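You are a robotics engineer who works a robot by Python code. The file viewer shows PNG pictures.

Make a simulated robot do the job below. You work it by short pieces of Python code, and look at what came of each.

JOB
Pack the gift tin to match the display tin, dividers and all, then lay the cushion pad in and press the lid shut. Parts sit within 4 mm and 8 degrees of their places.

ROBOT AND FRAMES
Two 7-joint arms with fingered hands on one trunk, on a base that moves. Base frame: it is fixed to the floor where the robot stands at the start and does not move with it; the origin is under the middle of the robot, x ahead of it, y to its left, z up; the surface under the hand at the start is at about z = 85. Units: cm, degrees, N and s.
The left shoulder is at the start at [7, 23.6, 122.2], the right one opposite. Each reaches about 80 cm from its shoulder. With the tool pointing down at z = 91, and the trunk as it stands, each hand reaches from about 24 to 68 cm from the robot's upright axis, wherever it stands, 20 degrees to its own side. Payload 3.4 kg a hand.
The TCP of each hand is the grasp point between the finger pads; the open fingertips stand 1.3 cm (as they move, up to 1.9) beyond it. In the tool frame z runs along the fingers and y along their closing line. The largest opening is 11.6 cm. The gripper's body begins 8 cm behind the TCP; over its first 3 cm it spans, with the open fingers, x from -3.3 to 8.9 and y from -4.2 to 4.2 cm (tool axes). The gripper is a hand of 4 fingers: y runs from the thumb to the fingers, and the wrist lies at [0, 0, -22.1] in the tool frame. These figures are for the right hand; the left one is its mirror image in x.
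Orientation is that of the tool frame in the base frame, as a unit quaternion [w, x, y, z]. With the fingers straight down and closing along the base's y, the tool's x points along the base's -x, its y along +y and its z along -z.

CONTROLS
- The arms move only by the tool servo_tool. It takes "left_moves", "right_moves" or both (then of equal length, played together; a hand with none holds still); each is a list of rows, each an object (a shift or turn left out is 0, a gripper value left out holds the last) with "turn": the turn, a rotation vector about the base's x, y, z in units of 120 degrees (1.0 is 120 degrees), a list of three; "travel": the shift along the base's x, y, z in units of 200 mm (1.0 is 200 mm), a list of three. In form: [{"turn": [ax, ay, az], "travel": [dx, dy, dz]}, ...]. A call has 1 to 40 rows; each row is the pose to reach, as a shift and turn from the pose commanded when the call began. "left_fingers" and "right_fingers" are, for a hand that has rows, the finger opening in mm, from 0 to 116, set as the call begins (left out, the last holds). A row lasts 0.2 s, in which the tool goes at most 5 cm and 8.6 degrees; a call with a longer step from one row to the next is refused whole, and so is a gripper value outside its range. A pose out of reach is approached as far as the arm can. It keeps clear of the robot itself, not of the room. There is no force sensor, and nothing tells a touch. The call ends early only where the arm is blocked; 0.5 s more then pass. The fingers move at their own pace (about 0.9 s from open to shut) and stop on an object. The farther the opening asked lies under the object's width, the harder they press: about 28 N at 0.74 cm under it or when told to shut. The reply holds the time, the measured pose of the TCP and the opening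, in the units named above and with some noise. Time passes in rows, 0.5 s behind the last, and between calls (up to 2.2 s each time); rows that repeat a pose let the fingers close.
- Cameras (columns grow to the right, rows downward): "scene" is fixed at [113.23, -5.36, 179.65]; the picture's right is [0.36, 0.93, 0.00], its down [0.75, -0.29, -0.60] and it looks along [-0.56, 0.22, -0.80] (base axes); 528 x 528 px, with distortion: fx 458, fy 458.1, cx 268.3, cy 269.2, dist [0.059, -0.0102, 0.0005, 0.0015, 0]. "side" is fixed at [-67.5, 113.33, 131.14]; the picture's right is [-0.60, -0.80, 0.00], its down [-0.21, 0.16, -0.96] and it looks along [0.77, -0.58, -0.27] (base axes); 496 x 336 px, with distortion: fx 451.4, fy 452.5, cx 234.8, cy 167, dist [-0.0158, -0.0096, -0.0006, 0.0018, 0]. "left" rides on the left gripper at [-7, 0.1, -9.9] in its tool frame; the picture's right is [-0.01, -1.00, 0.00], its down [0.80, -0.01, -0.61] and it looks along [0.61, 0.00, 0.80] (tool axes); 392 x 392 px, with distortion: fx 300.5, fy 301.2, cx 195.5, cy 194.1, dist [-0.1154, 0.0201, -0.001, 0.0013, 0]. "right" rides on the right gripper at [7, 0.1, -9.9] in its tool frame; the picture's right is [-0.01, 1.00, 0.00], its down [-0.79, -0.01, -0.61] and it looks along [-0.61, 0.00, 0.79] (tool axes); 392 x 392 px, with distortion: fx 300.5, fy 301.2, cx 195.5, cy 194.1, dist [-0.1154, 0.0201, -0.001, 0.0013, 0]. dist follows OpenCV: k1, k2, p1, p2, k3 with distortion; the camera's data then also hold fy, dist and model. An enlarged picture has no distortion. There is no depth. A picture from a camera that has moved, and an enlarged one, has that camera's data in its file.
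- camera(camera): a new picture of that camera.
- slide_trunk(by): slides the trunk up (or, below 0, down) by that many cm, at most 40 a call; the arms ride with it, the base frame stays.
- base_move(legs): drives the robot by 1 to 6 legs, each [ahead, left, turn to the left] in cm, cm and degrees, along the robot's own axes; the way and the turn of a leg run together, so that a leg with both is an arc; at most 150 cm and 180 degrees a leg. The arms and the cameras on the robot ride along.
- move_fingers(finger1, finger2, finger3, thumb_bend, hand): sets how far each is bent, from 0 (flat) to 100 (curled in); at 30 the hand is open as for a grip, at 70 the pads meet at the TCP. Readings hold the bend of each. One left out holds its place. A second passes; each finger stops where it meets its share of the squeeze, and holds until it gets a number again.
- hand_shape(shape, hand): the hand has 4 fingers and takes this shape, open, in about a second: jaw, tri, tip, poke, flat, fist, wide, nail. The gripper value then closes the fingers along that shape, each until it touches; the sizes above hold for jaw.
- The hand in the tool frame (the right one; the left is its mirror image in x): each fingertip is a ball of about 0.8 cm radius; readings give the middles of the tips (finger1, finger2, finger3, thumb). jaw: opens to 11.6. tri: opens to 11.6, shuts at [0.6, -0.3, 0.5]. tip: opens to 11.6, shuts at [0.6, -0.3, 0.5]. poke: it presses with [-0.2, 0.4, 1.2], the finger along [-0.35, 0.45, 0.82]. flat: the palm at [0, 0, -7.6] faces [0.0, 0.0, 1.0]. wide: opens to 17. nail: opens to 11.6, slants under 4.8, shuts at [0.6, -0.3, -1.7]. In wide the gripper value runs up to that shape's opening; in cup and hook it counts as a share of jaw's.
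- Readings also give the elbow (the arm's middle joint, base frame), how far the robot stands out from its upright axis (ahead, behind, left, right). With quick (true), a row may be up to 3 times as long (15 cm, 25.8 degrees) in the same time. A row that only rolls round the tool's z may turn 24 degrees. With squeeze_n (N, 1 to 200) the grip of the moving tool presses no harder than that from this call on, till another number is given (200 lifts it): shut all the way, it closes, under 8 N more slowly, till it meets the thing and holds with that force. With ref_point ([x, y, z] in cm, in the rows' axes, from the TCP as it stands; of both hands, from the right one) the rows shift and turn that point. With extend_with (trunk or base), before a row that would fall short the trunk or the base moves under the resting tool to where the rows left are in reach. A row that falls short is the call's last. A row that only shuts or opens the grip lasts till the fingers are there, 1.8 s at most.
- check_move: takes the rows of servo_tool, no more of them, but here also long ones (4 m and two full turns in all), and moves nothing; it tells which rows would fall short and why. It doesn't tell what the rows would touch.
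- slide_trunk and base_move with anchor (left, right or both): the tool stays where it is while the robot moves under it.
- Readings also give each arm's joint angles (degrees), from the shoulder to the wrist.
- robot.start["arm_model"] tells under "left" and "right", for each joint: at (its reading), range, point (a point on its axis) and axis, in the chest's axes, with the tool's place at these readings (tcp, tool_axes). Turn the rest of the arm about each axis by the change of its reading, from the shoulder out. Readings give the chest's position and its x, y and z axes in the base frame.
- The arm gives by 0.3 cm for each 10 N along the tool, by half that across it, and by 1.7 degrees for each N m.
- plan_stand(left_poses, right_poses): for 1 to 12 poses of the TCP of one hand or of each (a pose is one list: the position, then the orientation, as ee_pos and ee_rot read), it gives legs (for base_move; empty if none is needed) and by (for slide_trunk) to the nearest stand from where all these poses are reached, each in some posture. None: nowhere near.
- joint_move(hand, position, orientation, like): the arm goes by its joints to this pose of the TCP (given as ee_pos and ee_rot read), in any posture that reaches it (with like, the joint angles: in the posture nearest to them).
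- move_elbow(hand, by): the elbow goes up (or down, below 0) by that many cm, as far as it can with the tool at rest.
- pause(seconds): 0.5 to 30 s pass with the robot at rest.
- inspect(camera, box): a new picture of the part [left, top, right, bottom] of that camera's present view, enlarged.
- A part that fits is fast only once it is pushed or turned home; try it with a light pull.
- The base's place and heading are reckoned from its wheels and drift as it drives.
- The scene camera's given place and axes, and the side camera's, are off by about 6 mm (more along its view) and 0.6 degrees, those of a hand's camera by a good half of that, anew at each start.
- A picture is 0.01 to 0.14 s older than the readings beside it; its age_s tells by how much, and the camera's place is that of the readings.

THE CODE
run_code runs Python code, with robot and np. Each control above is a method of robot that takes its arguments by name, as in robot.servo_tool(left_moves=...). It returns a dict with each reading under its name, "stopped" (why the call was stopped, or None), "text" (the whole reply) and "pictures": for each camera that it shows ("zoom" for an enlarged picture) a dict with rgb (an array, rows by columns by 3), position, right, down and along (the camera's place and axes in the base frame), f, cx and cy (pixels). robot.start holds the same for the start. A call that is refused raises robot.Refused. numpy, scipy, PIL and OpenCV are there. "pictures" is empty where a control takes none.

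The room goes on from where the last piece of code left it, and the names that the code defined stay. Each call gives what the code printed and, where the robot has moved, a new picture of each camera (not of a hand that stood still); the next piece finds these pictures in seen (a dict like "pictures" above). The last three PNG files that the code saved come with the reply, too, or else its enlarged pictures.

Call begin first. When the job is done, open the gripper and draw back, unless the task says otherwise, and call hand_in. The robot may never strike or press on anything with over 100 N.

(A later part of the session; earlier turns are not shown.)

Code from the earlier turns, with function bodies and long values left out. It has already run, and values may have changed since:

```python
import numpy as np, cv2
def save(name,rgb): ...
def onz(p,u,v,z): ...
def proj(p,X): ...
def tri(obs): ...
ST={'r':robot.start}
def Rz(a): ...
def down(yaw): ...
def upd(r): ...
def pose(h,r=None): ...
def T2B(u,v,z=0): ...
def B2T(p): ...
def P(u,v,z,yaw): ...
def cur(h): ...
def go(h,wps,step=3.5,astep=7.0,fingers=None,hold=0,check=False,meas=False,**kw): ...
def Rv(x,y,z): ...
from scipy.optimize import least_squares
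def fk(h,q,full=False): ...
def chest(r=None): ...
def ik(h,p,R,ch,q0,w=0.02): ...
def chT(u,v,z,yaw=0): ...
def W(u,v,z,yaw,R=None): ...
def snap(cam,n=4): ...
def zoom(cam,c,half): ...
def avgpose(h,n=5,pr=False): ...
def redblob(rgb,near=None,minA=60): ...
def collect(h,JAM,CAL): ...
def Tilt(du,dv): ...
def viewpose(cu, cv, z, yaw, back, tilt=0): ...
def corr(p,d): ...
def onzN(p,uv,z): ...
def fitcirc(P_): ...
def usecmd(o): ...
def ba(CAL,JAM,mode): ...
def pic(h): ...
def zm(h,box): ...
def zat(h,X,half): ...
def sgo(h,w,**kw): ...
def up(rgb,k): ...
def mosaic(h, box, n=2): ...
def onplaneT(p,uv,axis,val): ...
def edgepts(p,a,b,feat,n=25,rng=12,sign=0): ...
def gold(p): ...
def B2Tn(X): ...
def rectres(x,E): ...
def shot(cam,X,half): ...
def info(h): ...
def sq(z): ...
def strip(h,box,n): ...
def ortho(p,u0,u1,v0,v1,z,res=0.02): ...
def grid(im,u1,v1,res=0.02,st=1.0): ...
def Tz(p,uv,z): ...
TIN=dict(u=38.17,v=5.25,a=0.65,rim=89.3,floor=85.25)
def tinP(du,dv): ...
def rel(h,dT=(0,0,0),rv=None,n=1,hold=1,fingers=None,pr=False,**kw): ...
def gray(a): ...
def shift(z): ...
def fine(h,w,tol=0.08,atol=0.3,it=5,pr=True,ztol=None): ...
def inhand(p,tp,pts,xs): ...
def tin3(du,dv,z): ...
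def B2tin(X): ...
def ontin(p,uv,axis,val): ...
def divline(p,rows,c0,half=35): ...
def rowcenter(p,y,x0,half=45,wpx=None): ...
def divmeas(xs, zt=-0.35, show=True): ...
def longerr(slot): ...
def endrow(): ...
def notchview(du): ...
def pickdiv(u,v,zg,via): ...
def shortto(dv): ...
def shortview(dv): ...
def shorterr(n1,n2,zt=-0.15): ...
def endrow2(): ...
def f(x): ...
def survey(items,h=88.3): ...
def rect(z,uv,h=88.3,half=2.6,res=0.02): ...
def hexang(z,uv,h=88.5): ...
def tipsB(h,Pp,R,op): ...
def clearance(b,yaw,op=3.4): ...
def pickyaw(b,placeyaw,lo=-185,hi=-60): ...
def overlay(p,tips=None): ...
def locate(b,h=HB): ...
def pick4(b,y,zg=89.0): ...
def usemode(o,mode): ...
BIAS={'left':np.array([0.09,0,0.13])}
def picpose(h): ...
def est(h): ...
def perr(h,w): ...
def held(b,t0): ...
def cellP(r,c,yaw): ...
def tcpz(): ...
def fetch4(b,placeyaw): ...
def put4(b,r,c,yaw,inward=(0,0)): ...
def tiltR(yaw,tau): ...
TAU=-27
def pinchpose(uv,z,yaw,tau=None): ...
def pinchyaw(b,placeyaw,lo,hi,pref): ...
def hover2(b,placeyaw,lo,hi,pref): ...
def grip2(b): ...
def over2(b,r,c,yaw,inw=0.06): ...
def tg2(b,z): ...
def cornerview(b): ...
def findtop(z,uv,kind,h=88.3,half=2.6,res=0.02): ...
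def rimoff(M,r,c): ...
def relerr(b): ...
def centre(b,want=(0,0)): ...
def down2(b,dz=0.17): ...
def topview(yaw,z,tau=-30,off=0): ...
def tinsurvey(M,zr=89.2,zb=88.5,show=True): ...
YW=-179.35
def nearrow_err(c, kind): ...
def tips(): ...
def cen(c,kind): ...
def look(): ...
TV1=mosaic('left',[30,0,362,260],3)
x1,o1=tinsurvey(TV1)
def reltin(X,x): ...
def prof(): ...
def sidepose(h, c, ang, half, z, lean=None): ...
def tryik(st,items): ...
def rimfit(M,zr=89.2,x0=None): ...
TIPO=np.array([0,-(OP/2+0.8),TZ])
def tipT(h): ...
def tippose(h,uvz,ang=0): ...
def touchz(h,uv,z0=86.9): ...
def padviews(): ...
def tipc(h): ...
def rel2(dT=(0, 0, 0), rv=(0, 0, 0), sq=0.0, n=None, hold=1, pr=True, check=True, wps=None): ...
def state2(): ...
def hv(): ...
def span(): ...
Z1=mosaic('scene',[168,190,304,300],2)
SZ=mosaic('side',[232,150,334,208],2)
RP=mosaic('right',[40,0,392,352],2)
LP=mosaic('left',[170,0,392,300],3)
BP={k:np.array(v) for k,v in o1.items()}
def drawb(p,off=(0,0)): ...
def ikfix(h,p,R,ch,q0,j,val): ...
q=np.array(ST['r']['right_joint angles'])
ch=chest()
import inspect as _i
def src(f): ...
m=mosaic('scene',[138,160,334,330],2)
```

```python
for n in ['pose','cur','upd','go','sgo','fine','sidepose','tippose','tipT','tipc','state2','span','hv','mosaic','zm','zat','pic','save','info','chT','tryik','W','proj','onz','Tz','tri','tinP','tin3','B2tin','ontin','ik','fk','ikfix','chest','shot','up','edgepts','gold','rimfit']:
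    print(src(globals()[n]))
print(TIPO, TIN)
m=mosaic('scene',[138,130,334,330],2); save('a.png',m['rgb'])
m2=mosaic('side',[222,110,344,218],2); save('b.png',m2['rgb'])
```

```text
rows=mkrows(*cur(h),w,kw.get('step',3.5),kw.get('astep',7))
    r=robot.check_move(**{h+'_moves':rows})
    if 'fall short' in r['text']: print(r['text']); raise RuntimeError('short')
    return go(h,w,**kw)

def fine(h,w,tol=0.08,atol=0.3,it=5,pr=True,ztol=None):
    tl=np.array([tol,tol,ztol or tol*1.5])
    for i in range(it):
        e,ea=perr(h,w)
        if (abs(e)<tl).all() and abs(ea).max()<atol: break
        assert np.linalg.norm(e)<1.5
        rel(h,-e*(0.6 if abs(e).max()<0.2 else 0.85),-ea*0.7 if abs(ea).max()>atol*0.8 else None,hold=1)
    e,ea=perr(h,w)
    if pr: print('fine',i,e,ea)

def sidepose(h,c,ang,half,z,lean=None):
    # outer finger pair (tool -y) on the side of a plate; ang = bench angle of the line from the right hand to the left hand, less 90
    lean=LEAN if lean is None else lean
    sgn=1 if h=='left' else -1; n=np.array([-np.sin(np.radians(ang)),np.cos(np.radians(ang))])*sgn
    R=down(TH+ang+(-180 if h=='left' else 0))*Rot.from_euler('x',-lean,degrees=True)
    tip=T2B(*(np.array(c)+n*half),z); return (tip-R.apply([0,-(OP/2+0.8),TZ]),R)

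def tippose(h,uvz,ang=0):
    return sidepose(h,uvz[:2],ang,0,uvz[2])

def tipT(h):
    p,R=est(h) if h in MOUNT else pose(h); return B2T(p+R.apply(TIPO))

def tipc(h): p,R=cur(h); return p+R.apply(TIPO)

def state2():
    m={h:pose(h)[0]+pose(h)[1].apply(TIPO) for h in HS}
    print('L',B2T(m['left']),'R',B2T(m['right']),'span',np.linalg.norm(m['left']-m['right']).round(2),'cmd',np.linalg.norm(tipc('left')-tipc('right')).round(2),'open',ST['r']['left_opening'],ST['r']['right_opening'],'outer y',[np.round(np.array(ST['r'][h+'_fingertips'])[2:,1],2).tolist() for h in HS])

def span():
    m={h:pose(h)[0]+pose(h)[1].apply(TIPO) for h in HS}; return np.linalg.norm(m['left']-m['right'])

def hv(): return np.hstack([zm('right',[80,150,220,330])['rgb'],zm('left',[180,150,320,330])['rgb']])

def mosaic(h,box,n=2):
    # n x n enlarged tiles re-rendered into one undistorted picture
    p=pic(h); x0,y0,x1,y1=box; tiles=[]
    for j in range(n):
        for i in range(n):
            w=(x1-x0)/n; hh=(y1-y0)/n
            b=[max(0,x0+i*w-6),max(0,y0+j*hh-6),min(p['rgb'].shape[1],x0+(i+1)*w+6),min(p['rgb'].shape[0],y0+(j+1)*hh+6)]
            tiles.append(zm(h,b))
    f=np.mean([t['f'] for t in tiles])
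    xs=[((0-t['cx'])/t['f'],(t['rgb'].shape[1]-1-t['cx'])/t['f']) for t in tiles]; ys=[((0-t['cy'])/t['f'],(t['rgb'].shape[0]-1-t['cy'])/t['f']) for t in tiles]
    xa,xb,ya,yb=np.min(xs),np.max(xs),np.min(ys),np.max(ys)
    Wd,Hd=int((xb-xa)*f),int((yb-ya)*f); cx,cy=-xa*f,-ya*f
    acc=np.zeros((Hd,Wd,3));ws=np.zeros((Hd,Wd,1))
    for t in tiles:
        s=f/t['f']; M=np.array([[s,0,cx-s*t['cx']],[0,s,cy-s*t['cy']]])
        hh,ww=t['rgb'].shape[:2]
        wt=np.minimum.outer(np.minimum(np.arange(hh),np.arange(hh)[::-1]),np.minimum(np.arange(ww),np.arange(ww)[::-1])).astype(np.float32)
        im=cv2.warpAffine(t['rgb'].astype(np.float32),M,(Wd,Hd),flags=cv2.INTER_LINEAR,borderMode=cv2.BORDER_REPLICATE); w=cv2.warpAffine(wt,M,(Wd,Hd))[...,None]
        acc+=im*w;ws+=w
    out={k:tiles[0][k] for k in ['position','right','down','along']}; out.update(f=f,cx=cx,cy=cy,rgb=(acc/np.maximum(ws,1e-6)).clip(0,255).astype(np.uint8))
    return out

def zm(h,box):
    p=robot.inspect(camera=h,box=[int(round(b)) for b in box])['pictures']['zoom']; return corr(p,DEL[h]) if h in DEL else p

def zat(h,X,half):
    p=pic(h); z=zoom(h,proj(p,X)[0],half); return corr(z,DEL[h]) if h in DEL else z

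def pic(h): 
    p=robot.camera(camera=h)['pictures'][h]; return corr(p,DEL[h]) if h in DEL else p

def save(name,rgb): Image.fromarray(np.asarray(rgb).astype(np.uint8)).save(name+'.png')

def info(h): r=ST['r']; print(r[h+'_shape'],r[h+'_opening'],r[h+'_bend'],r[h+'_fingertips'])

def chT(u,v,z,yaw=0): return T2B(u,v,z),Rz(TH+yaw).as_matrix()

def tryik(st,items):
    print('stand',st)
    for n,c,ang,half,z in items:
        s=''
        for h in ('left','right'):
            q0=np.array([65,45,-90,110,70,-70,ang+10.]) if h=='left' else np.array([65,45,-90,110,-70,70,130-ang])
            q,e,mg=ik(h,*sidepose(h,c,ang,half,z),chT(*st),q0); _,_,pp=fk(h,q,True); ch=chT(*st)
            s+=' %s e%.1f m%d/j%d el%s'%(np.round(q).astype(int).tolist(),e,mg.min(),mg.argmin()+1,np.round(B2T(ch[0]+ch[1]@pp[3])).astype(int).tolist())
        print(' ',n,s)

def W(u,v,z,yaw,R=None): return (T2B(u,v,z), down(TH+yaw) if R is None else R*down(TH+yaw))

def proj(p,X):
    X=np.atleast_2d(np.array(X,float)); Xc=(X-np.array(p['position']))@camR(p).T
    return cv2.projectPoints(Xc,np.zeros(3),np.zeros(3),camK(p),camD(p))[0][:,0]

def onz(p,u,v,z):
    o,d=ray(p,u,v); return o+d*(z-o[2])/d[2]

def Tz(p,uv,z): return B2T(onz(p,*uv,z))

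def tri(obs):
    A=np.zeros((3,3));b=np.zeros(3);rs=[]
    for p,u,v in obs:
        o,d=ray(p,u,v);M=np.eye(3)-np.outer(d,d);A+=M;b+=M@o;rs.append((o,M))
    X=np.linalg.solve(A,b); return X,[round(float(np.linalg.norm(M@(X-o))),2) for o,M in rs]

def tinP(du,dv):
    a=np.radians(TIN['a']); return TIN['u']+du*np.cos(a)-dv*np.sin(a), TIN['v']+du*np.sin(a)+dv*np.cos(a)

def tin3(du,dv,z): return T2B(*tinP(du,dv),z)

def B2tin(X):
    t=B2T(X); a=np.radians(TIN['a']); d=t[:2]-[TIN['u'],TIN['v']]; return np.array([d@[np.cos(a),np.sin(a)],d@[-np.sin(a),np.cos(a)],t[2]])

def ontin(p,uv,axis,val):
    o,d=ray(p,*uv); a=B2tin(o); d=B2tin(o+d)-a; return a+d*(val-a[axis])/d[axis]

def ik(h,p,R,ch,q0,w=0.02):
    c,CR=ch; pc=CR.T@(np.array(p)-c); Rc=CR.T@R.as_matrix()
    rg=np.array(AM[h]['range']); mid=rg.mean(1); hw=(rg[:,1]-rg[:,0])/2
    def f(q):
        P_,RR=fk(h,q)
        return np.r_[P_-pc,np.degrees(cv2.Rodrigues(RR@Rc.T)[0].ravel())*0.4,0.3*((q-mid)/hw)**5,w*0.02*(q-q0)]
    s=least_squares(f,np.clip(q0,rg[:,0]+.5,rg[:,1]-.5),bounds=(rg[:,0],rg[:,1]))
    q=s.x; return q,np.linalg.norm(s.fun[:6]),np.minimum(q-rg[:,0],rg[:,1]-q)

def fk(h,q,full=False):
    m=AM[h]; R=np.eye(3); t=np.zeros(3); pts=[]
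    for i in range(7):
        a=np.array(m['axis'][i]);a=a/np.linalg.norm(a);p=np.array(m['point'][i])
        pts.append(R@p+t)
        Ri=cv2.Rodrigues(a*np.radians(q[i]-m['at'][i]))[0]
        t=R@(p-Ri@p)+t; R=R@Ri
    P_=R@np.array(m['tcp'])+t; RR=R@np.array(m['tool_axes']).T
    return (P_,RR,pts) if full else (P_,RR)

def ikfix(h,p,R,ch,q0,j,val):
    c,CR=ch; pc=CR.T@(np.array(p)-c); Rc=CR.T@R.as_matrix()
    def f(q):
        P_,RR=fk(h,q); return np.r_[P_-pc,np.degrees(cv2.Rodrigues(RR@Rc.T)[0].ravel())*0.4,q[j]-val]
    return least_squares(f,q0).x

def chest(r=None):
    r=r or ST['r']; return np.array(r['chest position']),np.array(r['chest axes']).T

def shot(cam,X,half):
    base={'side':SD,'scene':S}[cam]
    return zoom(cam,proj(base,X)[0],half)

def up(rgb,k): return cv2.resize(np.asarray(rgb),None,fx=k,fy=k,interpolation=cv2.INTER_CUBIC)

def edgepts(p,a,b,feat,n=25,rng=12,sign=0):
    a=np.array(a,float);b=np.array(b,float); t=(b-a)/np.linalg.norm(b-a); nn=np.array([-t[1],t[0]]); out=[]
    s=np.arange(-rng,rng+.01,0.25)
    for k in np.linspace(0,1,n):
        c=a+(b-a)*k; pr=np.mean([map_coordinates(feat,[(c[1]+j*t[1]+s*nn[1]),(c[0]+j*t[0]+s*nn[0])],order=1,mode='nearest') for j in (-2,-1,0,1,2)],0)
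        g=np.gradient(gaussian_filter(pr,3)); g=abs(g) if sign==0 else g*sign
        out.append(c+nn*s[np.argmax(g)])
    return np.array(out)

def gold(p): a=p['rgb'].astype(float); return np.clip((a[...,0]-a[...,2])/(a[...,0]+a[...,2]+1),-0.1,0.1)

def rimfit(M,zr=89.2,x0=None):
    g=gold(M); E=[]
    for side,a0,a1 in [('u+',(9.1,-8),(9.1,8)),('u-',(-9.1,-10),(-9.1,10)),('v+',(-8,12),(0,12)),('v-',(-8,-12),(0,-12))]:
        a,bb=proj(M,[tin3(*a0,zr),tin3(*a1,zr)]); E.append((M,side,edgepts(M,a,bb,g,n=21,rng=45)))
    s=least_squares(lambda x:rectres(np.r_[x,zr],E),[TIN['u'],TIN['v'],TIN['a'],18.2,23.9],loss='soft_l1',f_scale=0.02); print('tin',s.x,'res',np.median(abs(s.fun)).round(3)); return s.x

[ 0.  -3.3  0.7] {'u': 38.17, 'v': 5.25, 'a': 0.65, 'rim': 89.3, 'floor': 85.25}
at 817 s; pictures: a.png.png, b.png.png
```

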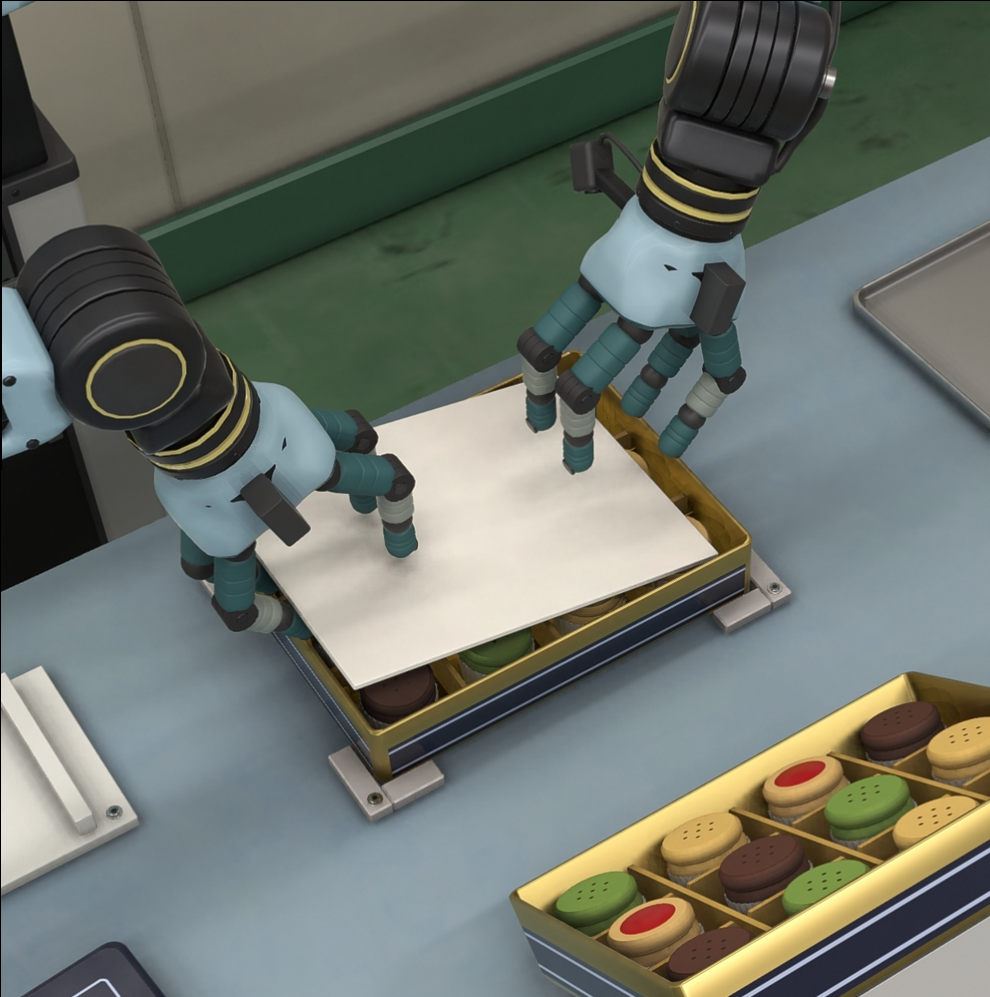

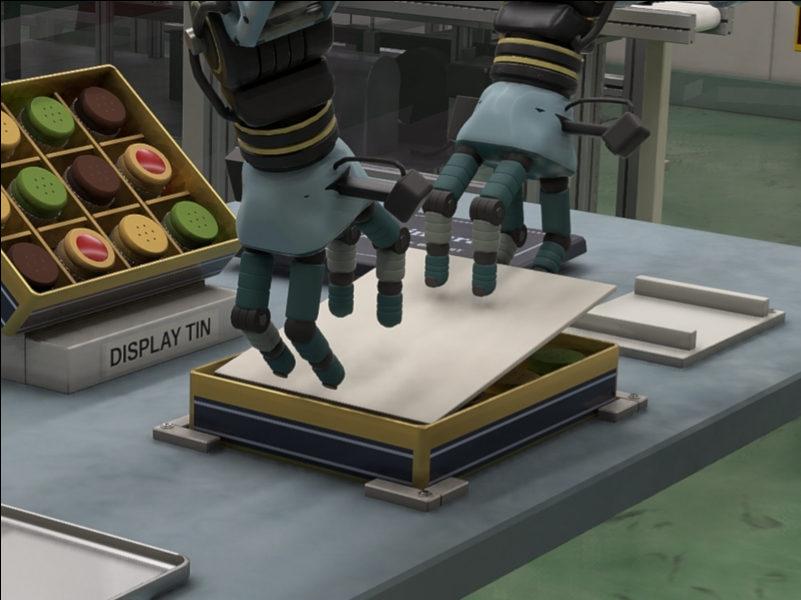

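```python
CMD={'left':None,'right':None}
rel('left',(0,0,3),n=3,pr=True)
rel('left',(0,5,5),n=4,pr=True)
print(ST['r']['left_joint angles'])
r=upd(robot.move_elbow(hand='right',by=-2)); print(r['text'][:300]); print(r['right_joint angles'],r['right_elbow'],tipT('right'))
m=mosaic('scene',[158,170,314,310],2); save('a',m['rgb'])
```

```text
left T [38.07 14.12 96.02] meas-cmd [-0.12  0.31  0.09] [0. 0. 0.] open 4.91
left T [ 37.87  18.88 101.12] meas-cmd [-0.32  0.06  0.19] [-0.1  -0.15 -0.09] open 4.91
[75.2, 96.2, -92.2, 126.0, 101.6, -64.8, -65.4]
t: 820.0
left_ee_pos: [32.98, 26.69, 101.15]
left_ee_rot: [0.19, 0.976, 0.108, 0.021]
left_opening: 4.91
left_shape: jaw
left_bend: [53.0, 53.0, 53.0, 53.0]
left_fingertips: [[-1.85, 3.3, 0.48], [1.85, 3.43, 0.5], [1.92, -3.29, 0.46], [-1.97, -3.35, 0.5]]
left_joint angles: [75.2, 96.2, -92.2, 125.9
[47.6, 19.4, -79.1, 106.5, -125.6, 74.5, 169.5] [39.18, -33.94, 112.41] [38.17 -6.25 91.17]
at 820 s; pictures: scene, left, side, a.png
```

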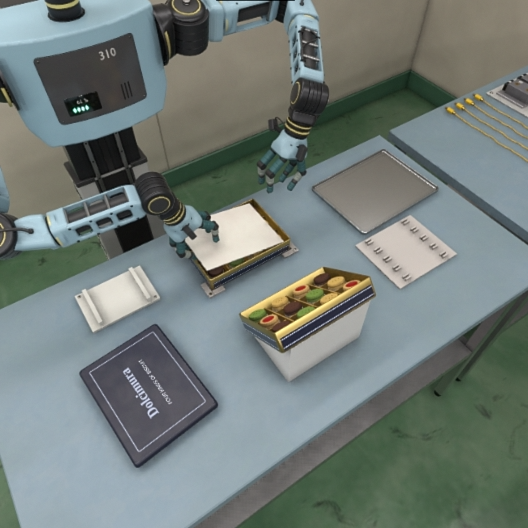

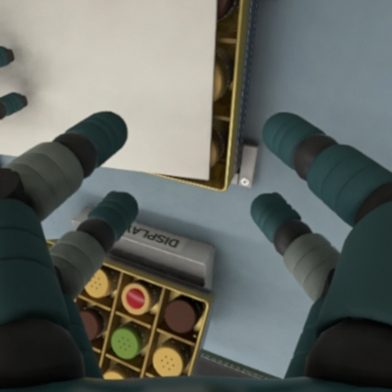

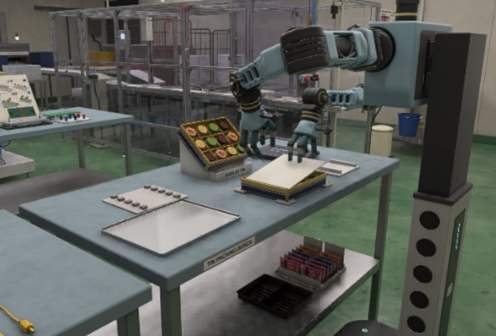

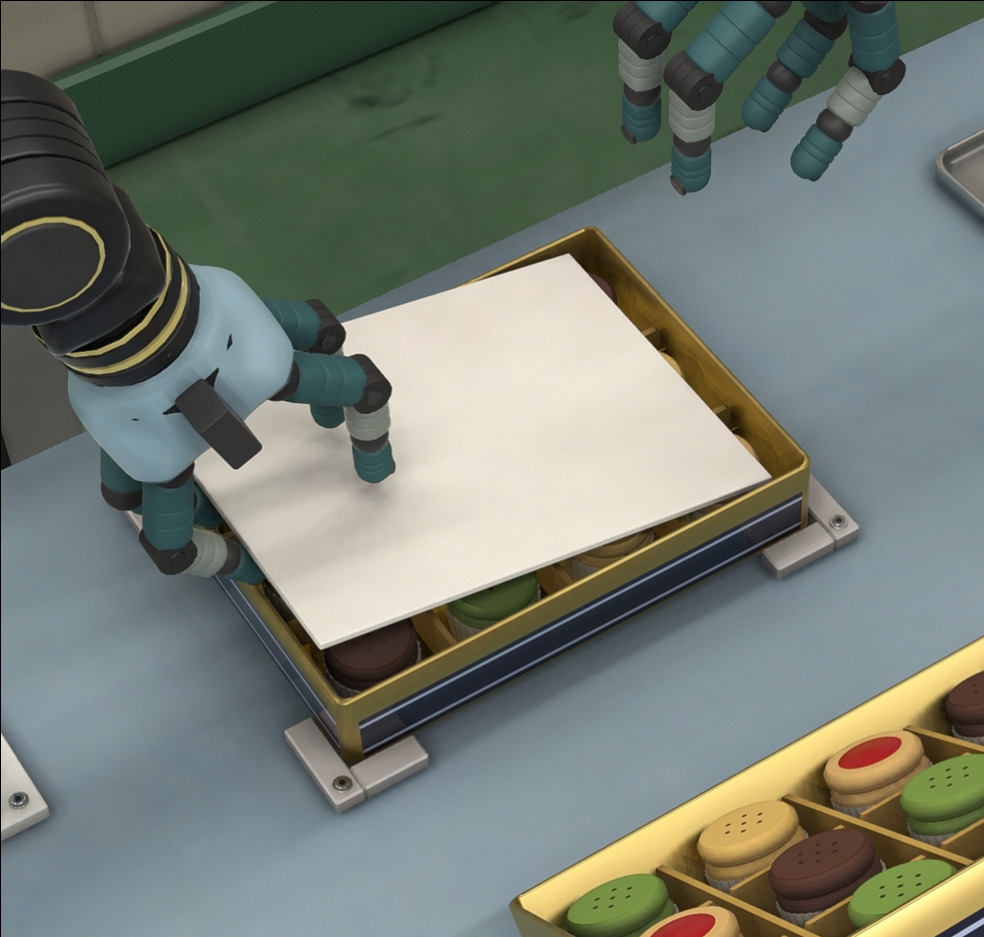

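```python
r=upd(robot.move_elbow(hand='right',by=-4)); print(r['right_joint angles'],r['right_elbow'],tipT('right'))
CMD['right']=None
def padleft(name):
    M=mosaic('left',[130,0,280,200],2); save(name,M['rgb']); return M
rel('right',(0,0.6,-0.2),n=4,hold=2,pr=True); print(tipT('right'),ST['r']['right_joint angles'])
ML=padleft('b')
m=mosaic('scene',[158,170,314,310],2); save('a',m['rgb'])
```

```text
[36.3, 16.3, -68.1, 106.5, -132.9, 82.5, 162.8] [35.57, -32.92, 108.86] [38.21 -6.29 91.16]
right T [38.17 -2.75 92.8 ] meas-cmd [ 0.    0.13 -0.03] [ 0.01 -0.11 -0.02] open 4.99
[38.21 -5.57 90.94] [36.4, 15.0, -68.6, 105.4, -133.5, 82.4, 163.1]
at 822 s; pictures: scene, right, side, b.png, a.png
```

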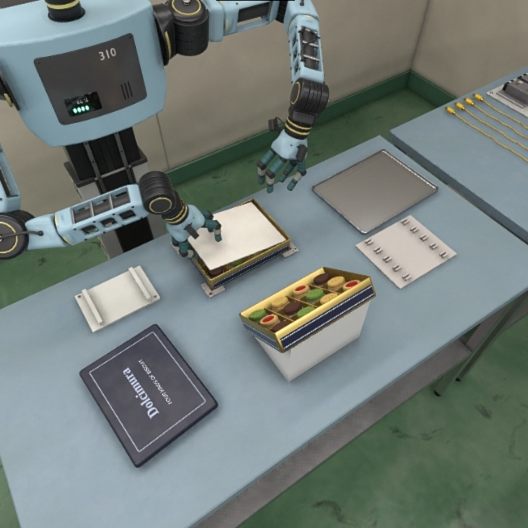

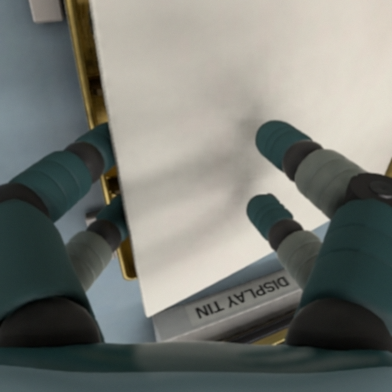

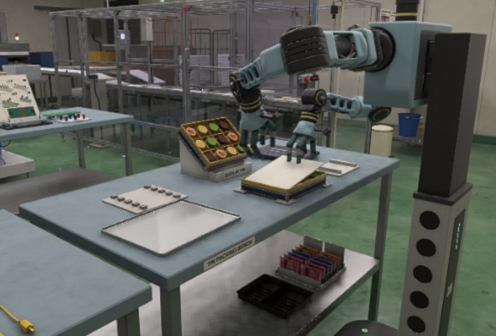

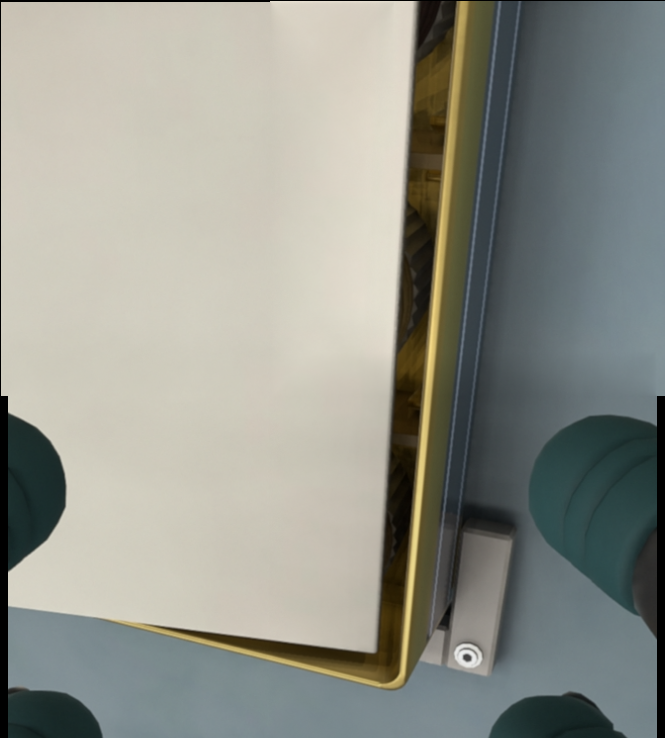

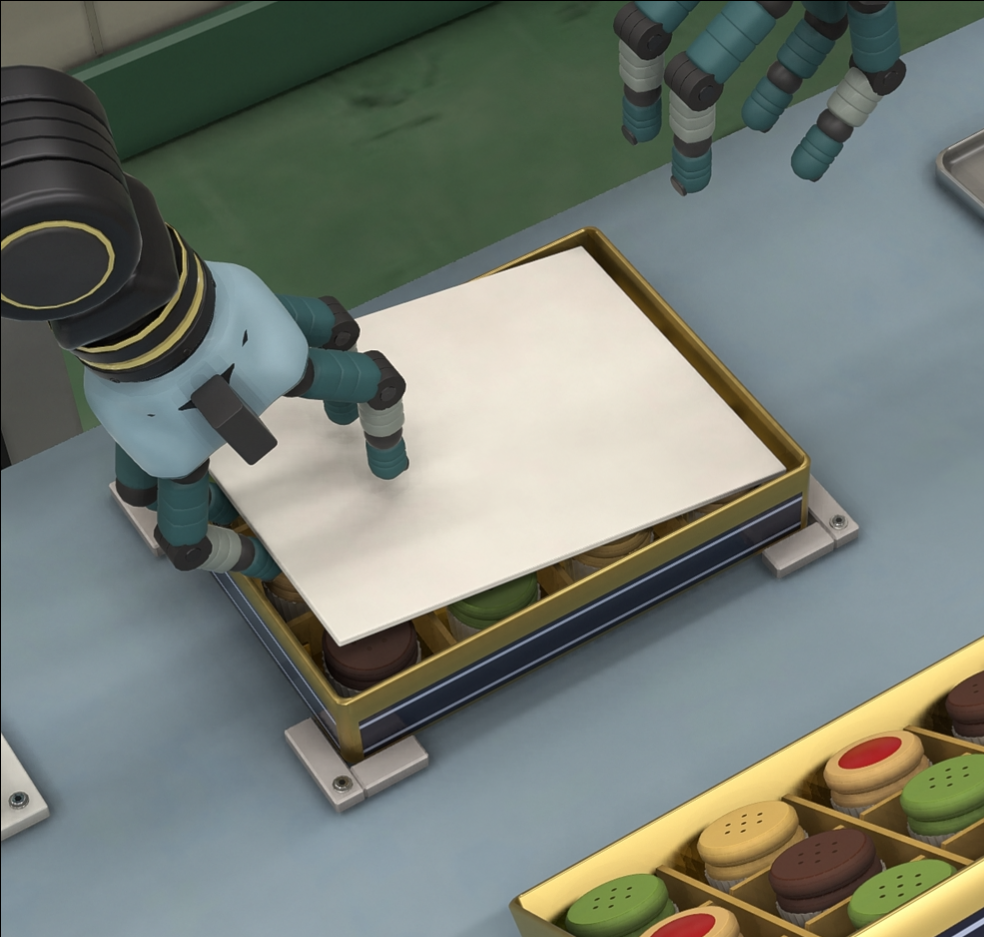

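```python
for uv,z,n in [((415,5),88.85,'pad near'),((393,400),88.85,'pad mid'),((376,652),88.85,'pad far corner'),((456,5),89.3,'rim in near'),((423,400),89.3,'rim in mid'),((401,665),89.3,'rim in far'),((466,5),89.3,'rim out near'),((435,400),89.3,'rim out'),((300,663),89.3,'far rim in'),((300,672),89.3,'far rim out')]:
    print(n,B2tin(onz(ML,*uv,z)).round(2))
for uv,z,n in [((582,247),88.85,'pad near-left'),((785,467),88.85,'pad far-left'),((590,228),89.3,'tin near-left outer'),((808,460),89.3,'tin far-left outer'),((345,707),89.3,'tin far-right outer')]:
    print(n,B2tin(onz(m,*uv,z)).round(2))
print(ontin(m,(340,641),0,8.25))
```

```text
pad near [-5.65 11.08 88.85]
pad mid [ 1.47 11.17 88.85]
pad far corner [ 8.15 11.18 88.85]
rim in near [-5.71 11.93 89.3 ]
rim in mid [ 1.18 11.96 89.3 ]
rim in far [ 8.04 11.99 89.3 ]
rim out near [-5.71 12.11 89.3 ]
rim out [ 1.14 12.22 89.3 ]
far rim in [ 8.74  9.26 89.3 ]
far rim out [ 9.03  9.27 89.3 ]
pad near-left [-8.66 11.02 88.85]
pad far-left [ 8.03 11.07 88.85]
tin near-left outer [-9.13 11.78 89.3 ]
tin far-left outer [ 8.57 11.92 89.3 ]
tin far-right outer [  8.98 -11.75  89.3 ]
[  8.25 -11.19  92.57]
at 822 s; pictures: none, as the robot has not moved
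```

```python
def padgap():
    M=zm('left',[180,20,270,200])
    wh=M['rgb'].astype(float); f=wh.min(2)
    a,b=proj(M,[tin3(-3,11.3,88.85),tin3(7,11.3,88.85)])
    E=edgepts(M,a,b,f,n=11,rng=28)
    P_=np.array([B2tin(onz(M,*e,88.85)) for e in E]); k=np.polyfit(P_[:,0],P_[:,1],1)
    print('pad left edge dv',k[1].round(2),'slope deg',np.degrees(k[0]).round(2),'gap',(11.96-k[1]).round(2)); return M
padgap()
rel('right',(0,0.15,-0.55),n=4,hold=2); print(tipT('right')); padgap()
rel('right',(0,-0.6,0),n=5,hold=2); print(tipT('right')); M=padgap()
m=mosaic('scene',[158,170,314,310],2); save('a',m['rgb']); save('b',M['rgb'])
```

```text
pad left edge dv 11.14 slope deg 0.33 gap 0.82
[38.24 -5.35 90.3 ]
pad left edge dv 11.45 slope deg 0.36 gap 0.51
[38.32 -6.08 90.23]
pad left edge dv 11.48 slope deg 0.7 gap 0.48
at 825 s; pictures: scene, right, side, a.png, b.png
```

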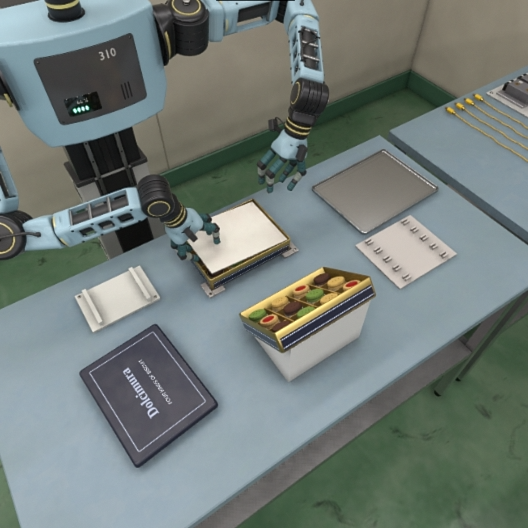

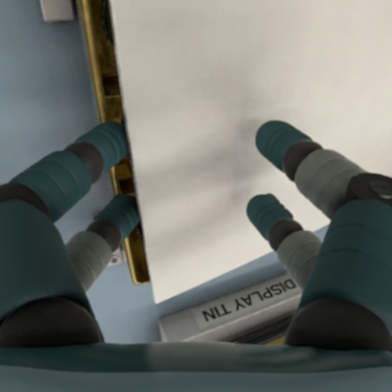

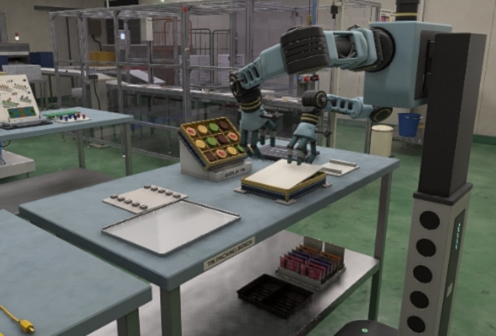

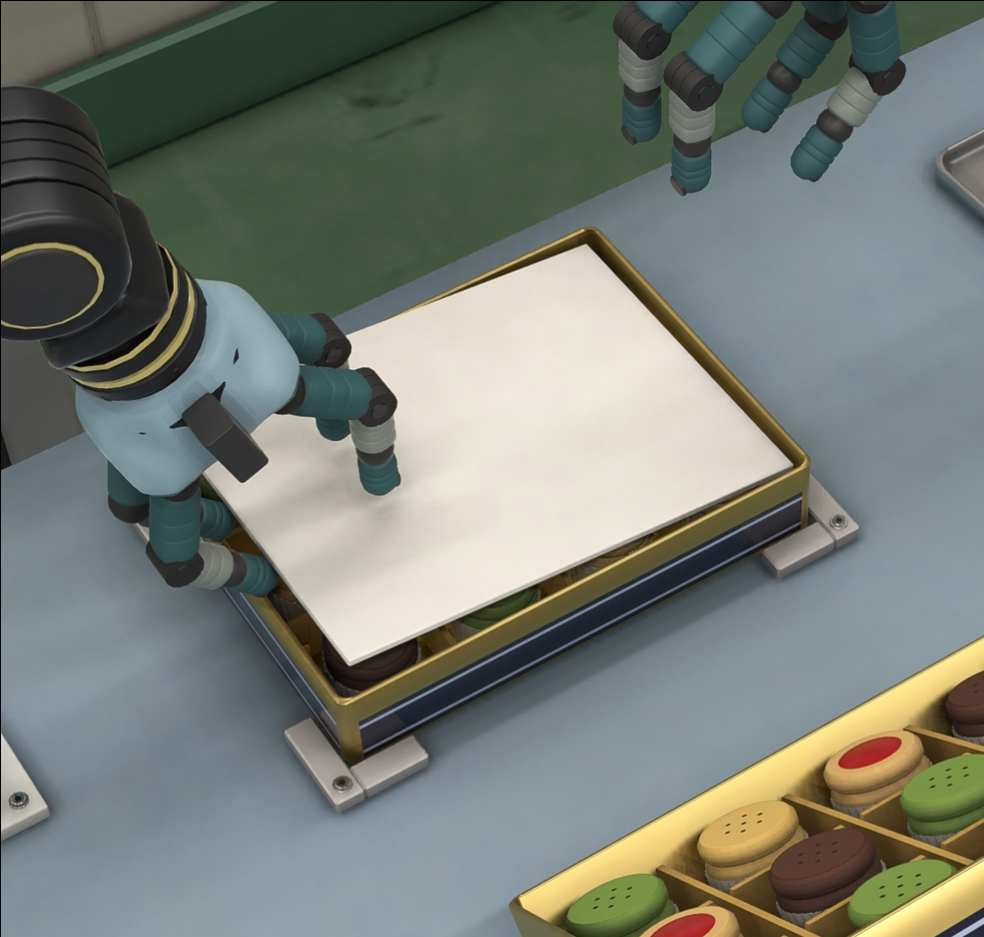

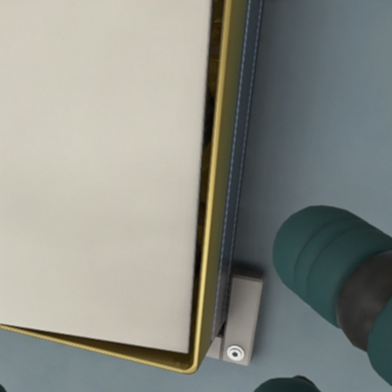

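```python
rel('right',(-0.15,-0.45,0.02),n=5,hold=2); print(tipT('right')); M=padgap()
m=mosaic('scene',[158,170,314,310],2); save('a',m['rgb'])
M2=mosaic('right',[20,0,200,330],2); save('b',M2['rgb'])
```

```text
[38.   -6.53 90.16]
pad left edge dv 11.62 slope deg 0.75 gap 0.34
at 827 s; pictures: scene, right, side, a.png, b.png
```

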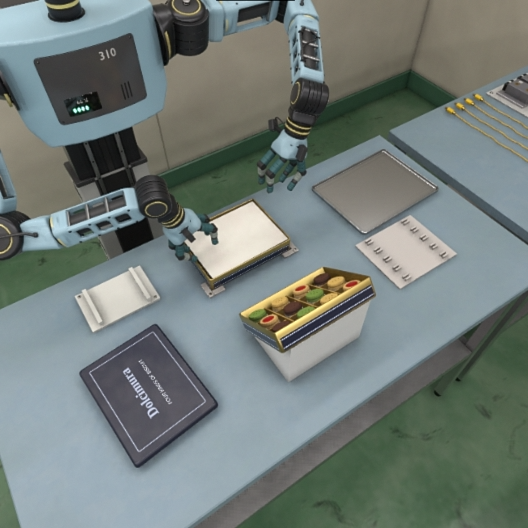

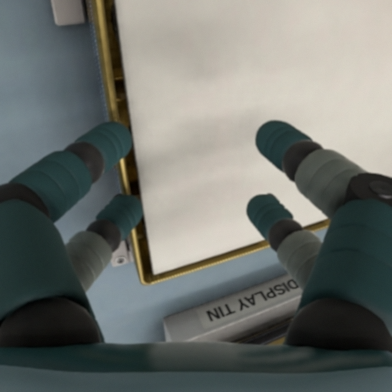

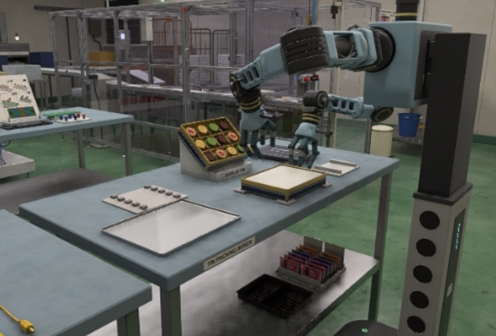

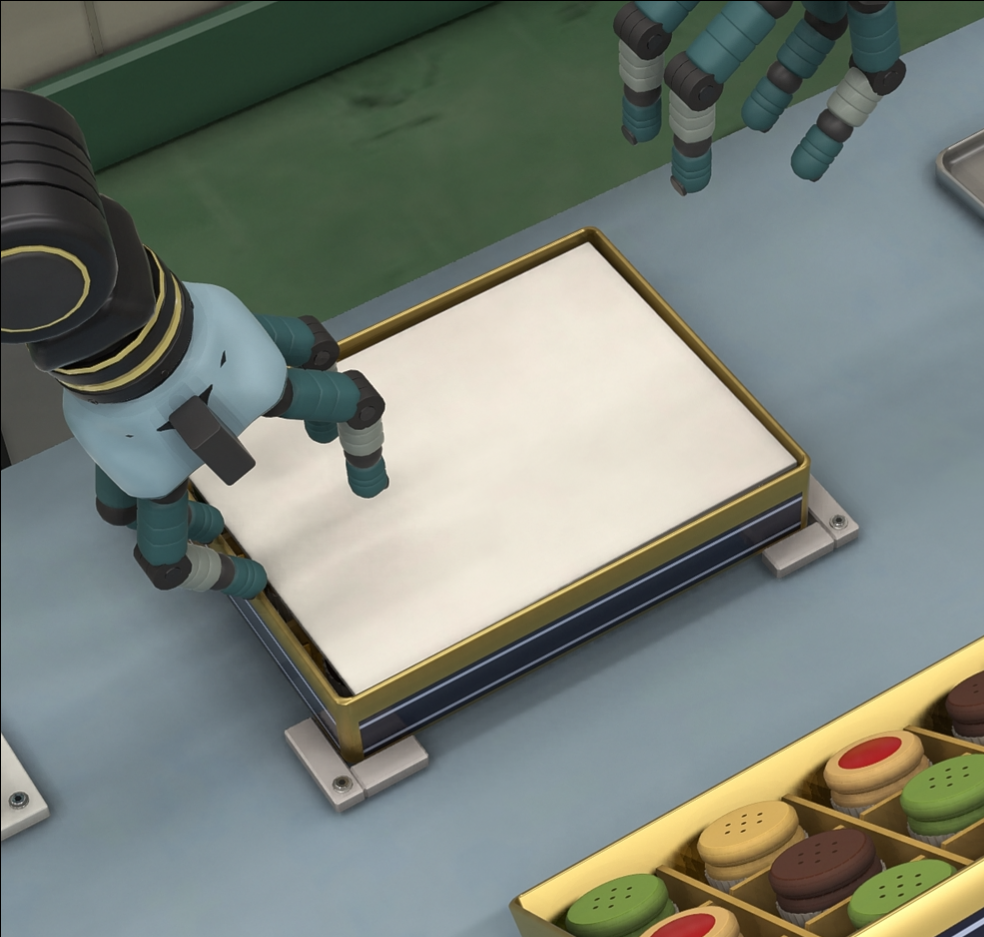

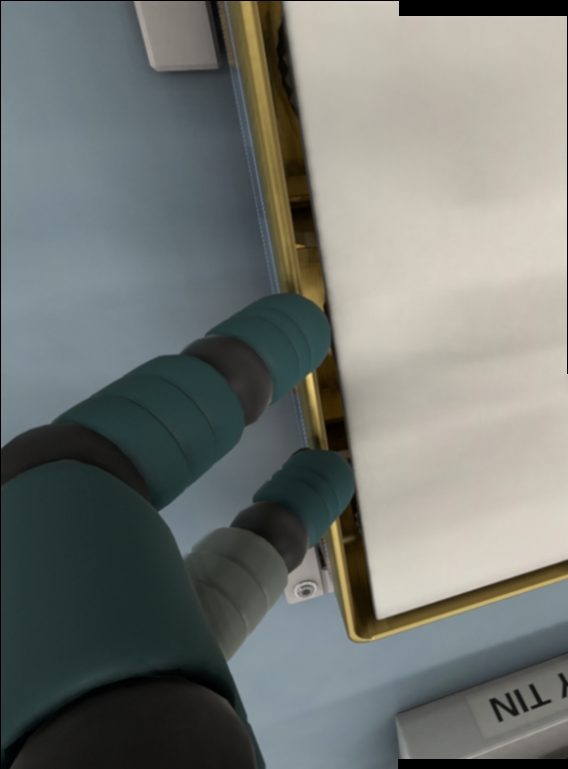

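```python
rel('right',(0,-0.5,3),n=3)
rel('right',(0,-12,8),n=6,pr=True); print(ST['r']['right_joint angles'])
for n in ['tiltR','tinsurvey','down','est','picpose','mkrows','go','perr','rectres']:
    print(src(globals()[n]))
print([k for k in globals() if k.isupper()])
m=mosaic('scene',[168,190,304,300],2); save('a',m['rgb'])
m2=mosaic('side',[232,150,334,208],2); save('b',m2['rgb'])
```

```text
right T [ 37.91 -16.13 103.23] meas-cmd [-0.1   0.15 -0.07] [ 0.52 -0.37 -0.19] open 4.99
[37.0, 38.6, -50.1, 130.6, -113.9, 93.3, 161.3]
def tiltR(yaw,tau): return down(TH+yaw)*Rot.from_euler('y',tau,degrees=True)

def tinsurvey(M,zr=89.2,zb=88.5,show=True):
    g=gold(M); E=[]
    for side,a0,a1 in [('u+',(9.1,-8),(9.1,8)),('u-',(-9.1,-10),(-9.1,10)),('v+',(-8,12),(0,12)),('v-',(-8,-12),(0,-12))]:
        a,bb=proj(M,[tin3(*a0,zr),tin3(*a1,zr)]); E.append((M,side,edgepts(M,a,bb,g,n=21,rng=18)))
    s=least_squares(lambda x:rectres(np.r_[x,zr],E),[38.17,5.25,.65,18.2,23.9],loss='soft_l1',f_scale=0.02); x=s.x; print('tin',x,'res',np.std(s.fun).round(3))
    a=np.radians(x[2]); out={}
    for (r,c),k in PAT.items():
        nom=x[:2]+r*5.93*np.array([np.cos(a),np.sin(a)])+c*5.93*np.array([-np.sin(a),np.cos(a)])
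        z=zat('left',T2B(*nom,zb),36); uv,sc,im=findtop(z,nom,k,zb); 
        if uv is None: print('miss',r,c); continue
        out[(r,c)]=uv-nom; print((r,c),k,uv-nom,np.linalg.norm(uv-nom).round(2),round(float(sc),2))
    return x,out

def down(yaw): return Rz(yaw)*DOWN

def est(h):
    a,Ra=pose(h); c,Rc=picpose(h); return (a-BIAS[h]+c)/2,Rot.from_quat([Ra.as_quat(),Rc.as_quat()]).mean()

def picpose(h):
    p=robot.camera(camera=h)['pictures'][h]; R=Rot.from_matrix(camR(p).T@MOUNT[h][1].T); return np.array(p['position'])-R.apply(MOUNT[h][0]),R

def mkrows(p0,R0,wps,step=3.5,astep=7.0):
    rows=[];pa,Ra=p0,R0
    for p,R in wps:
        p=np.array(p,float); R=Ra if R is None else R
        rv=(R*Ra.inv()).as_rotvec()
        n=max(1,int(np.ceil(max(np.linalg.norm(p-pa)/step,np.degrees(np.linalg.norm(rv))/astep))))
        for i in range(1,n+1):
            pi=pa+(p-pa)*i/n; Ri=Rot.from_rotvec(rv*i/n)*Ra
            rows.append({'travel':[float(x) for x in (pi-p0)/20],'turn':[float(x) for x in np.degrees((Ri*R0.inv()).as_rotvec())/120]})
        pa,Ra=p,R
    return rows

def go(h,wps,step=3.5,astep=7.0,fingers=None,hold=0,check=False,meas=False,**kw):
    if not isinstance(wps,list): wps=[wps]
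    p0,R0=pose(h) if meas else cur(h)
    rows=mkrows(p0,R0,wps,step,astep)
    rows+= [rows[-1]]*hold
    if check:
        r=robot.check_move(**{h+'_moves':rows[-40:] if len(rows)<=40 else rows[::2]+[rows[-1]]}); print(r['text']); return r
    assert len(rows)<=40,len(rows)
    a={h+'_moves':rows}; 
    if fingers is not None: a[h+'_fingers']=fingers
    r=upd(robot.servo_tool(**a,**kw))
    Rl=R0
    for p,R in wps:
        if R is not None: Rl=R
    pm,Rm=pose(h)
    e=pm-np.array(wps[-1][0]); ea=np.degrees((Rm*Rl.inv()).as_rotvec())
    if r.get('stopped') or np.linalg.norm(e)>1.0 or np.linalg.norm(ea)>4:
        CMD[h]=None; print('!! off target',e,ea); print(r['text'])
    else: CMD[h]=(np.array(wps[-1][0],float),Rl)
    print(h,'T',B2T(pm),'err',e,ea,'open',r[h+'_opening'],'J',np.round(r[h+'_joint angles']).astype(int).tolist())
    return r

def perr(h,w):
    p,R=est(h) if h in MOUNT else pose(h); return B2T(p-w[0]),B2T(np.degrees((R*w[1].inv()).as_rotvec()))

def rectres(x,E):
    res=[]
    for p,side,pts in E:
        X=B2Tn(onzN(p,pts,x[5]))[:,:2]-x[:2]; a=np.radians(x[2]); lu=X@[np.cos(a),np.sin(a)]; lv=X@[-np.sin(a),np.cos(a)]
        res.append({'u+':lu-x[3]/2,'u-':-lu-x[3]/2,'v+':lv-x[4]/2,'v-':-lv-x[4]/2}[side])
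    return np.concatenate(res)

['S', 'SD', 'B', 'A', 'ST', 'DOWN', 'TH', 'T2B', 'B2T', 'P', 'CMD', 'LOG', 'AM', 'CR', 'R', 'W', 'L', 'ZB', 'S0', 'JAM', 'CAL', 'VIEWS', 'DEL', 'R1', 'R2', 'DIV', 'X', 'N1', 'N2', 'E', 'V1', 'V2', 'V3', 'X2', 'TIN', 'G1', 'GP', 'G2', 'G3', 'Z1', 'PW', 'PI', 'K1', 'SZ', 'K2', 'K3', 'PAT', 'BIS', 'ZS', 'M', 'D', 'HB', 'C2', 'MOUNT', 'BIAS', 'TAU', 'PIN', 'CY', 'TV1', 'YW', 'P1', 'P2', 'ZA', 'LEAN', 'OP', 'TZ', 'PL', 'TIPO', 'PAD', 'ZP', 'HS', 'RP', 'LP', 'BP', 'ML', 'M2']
at 829 s; pictures: scene, right, side, a.png, b.png
```

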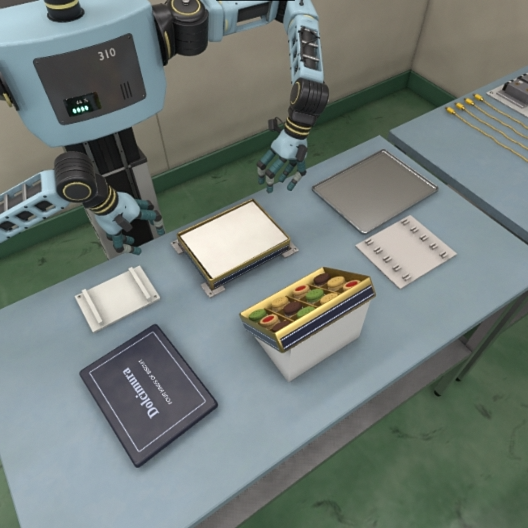

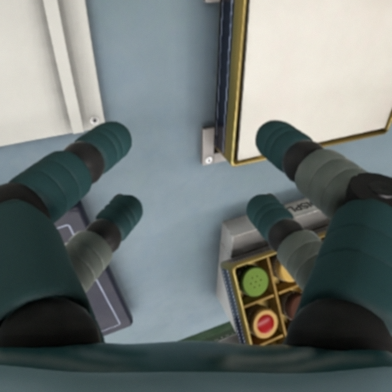

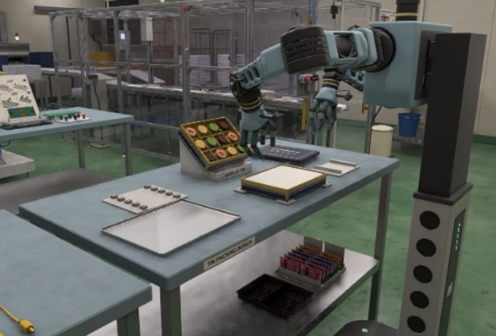

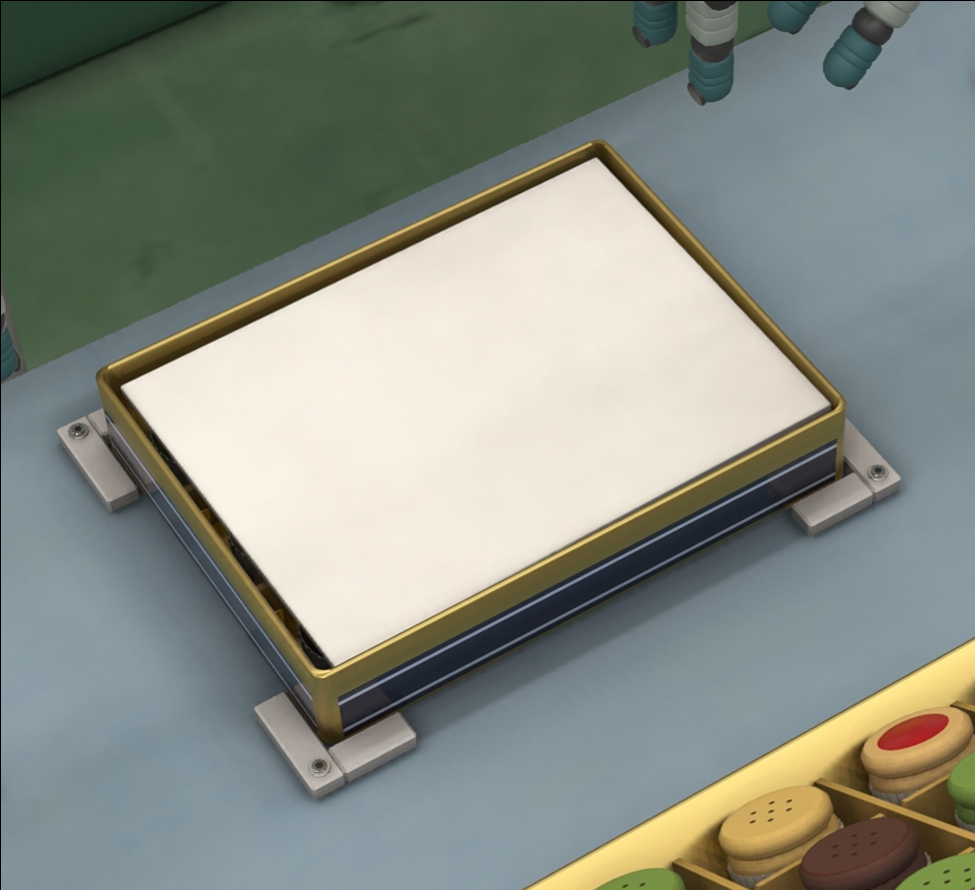

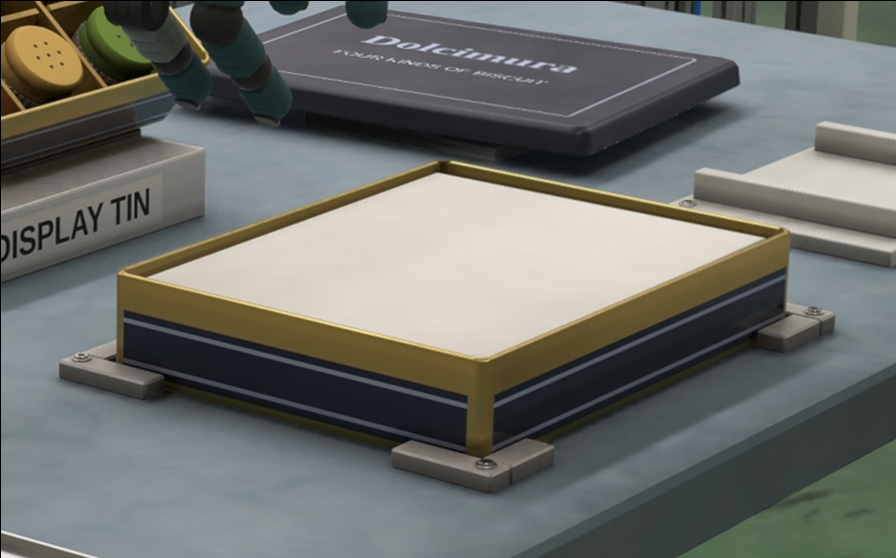

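```python
print(type(TV1))
try:
    print(B2T(TV1[0]),TV1[1].as_matrix())
except Exception as e:
    print(TV1.keys() if hasattr(TV1,'keys') else e)
    print(B2T(np.array(TV1['position'])),B2T(np.array(TV1['along'])),B2T(np.array(TV1['down'])))
print(TAU,YW,BIAS,B2T(pose('left')[0]))
for yaw in (-180,-150,-120,-90):
  for tau in (-37,-25,25,37):
    R=tiltR(yaw,tau); al=B2T(R.apply([0.61,0,0.8])); 
    print(yaw,tau,al.round(2),B2T(R.apply([-7,0.1,-9.9])).round(1))
```

```text
<class 'dict'>
dict_keys(['position', 'right', 'down', 'along', 'f', 'cx', 'cy', 'rgb'])
[ 36.27   5.41 114.45] [ 0.27  0.01 -0.96] [0.96 0.03 0.27]
-27 -179.35 {'left': array([0.09, 0.  , 0.13])} [ 37.92  19.01 101.16]
-180 -37 [ 0.01  0.   -1.01] [ 0.4 -0.1 12.1]
-180 -25 [ 0.21 -0.   -0.98] [-2.2 -0.1 11.9]
-180 25 [ 0.89  0.   -0.47] [-10.5  -0.1   6. ]
-180 37 [ 0.97  0.   -0.27] [-11.5  -0.1   3.7]
-150 -37 [ 0.    0.   -1.01] [ 0.4  0.1 12.1]
-150 -25 [ 0.19  0.11 -0.98] [-1.8 -1.2 11.9]
-150 25 [ 0.77  0.45 -0.47] [-9.1 -5.4  6. ]
-150 37 [ 0.84  0.48 -0.27] [-10.   -5.9   3.7]
-120 -37 [ 0.    0.   -1.01] [ 0.3  0.3 12.1]
-120 -25 [ 0.11  0.19 -0.98] [-1.  -1.9 11.9]
-120 25 [ 0.45  0.77 -0.47] [-5.2 -9.2  6. ]
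-120 37 [ 0.48  0.84 -0.27] [ -5.7 -10.1   3.7]
-90 -37 [ 0.    0.01 -1.01] [ 0.1  0.4 12.1]
-90 -25 [ 0.    0.21 -0.98] [ 0.1 -2.2 11.9]
-90 25 [ 0.    0.89 -0.47] [  0.1 -10.5   6. ]
-90 37 [ 0.    0.97 -0.27] [  0.1 -11.5   3.7]
at 829 s; pictures: none, as the robot has not moved
```

```python
wtop=(T2B(39.0,5.5,103.2),tiltR(-180,-22))
sgo('left',[(T2B(38.5,12,104),tiltR(-180,-11)),wtop],fingers=116,hold=2)
MT=mosaic('left',[40,0,352,270],3); save('a',MT['rgb'])
x=rimfit(MT)
```

```text
left T [ 39.08   5.73 103.5 ] err [0.03 0.24 0.3 ] [-0.01 -0.31  0.11] open 11.57 J [84, 50, -93, 113, 102, -94, -27]
tin [38.05  5.52  0.62 18.28 24.06] res 0.003
at 832 s; pictures: scene, left, side, a.png
```

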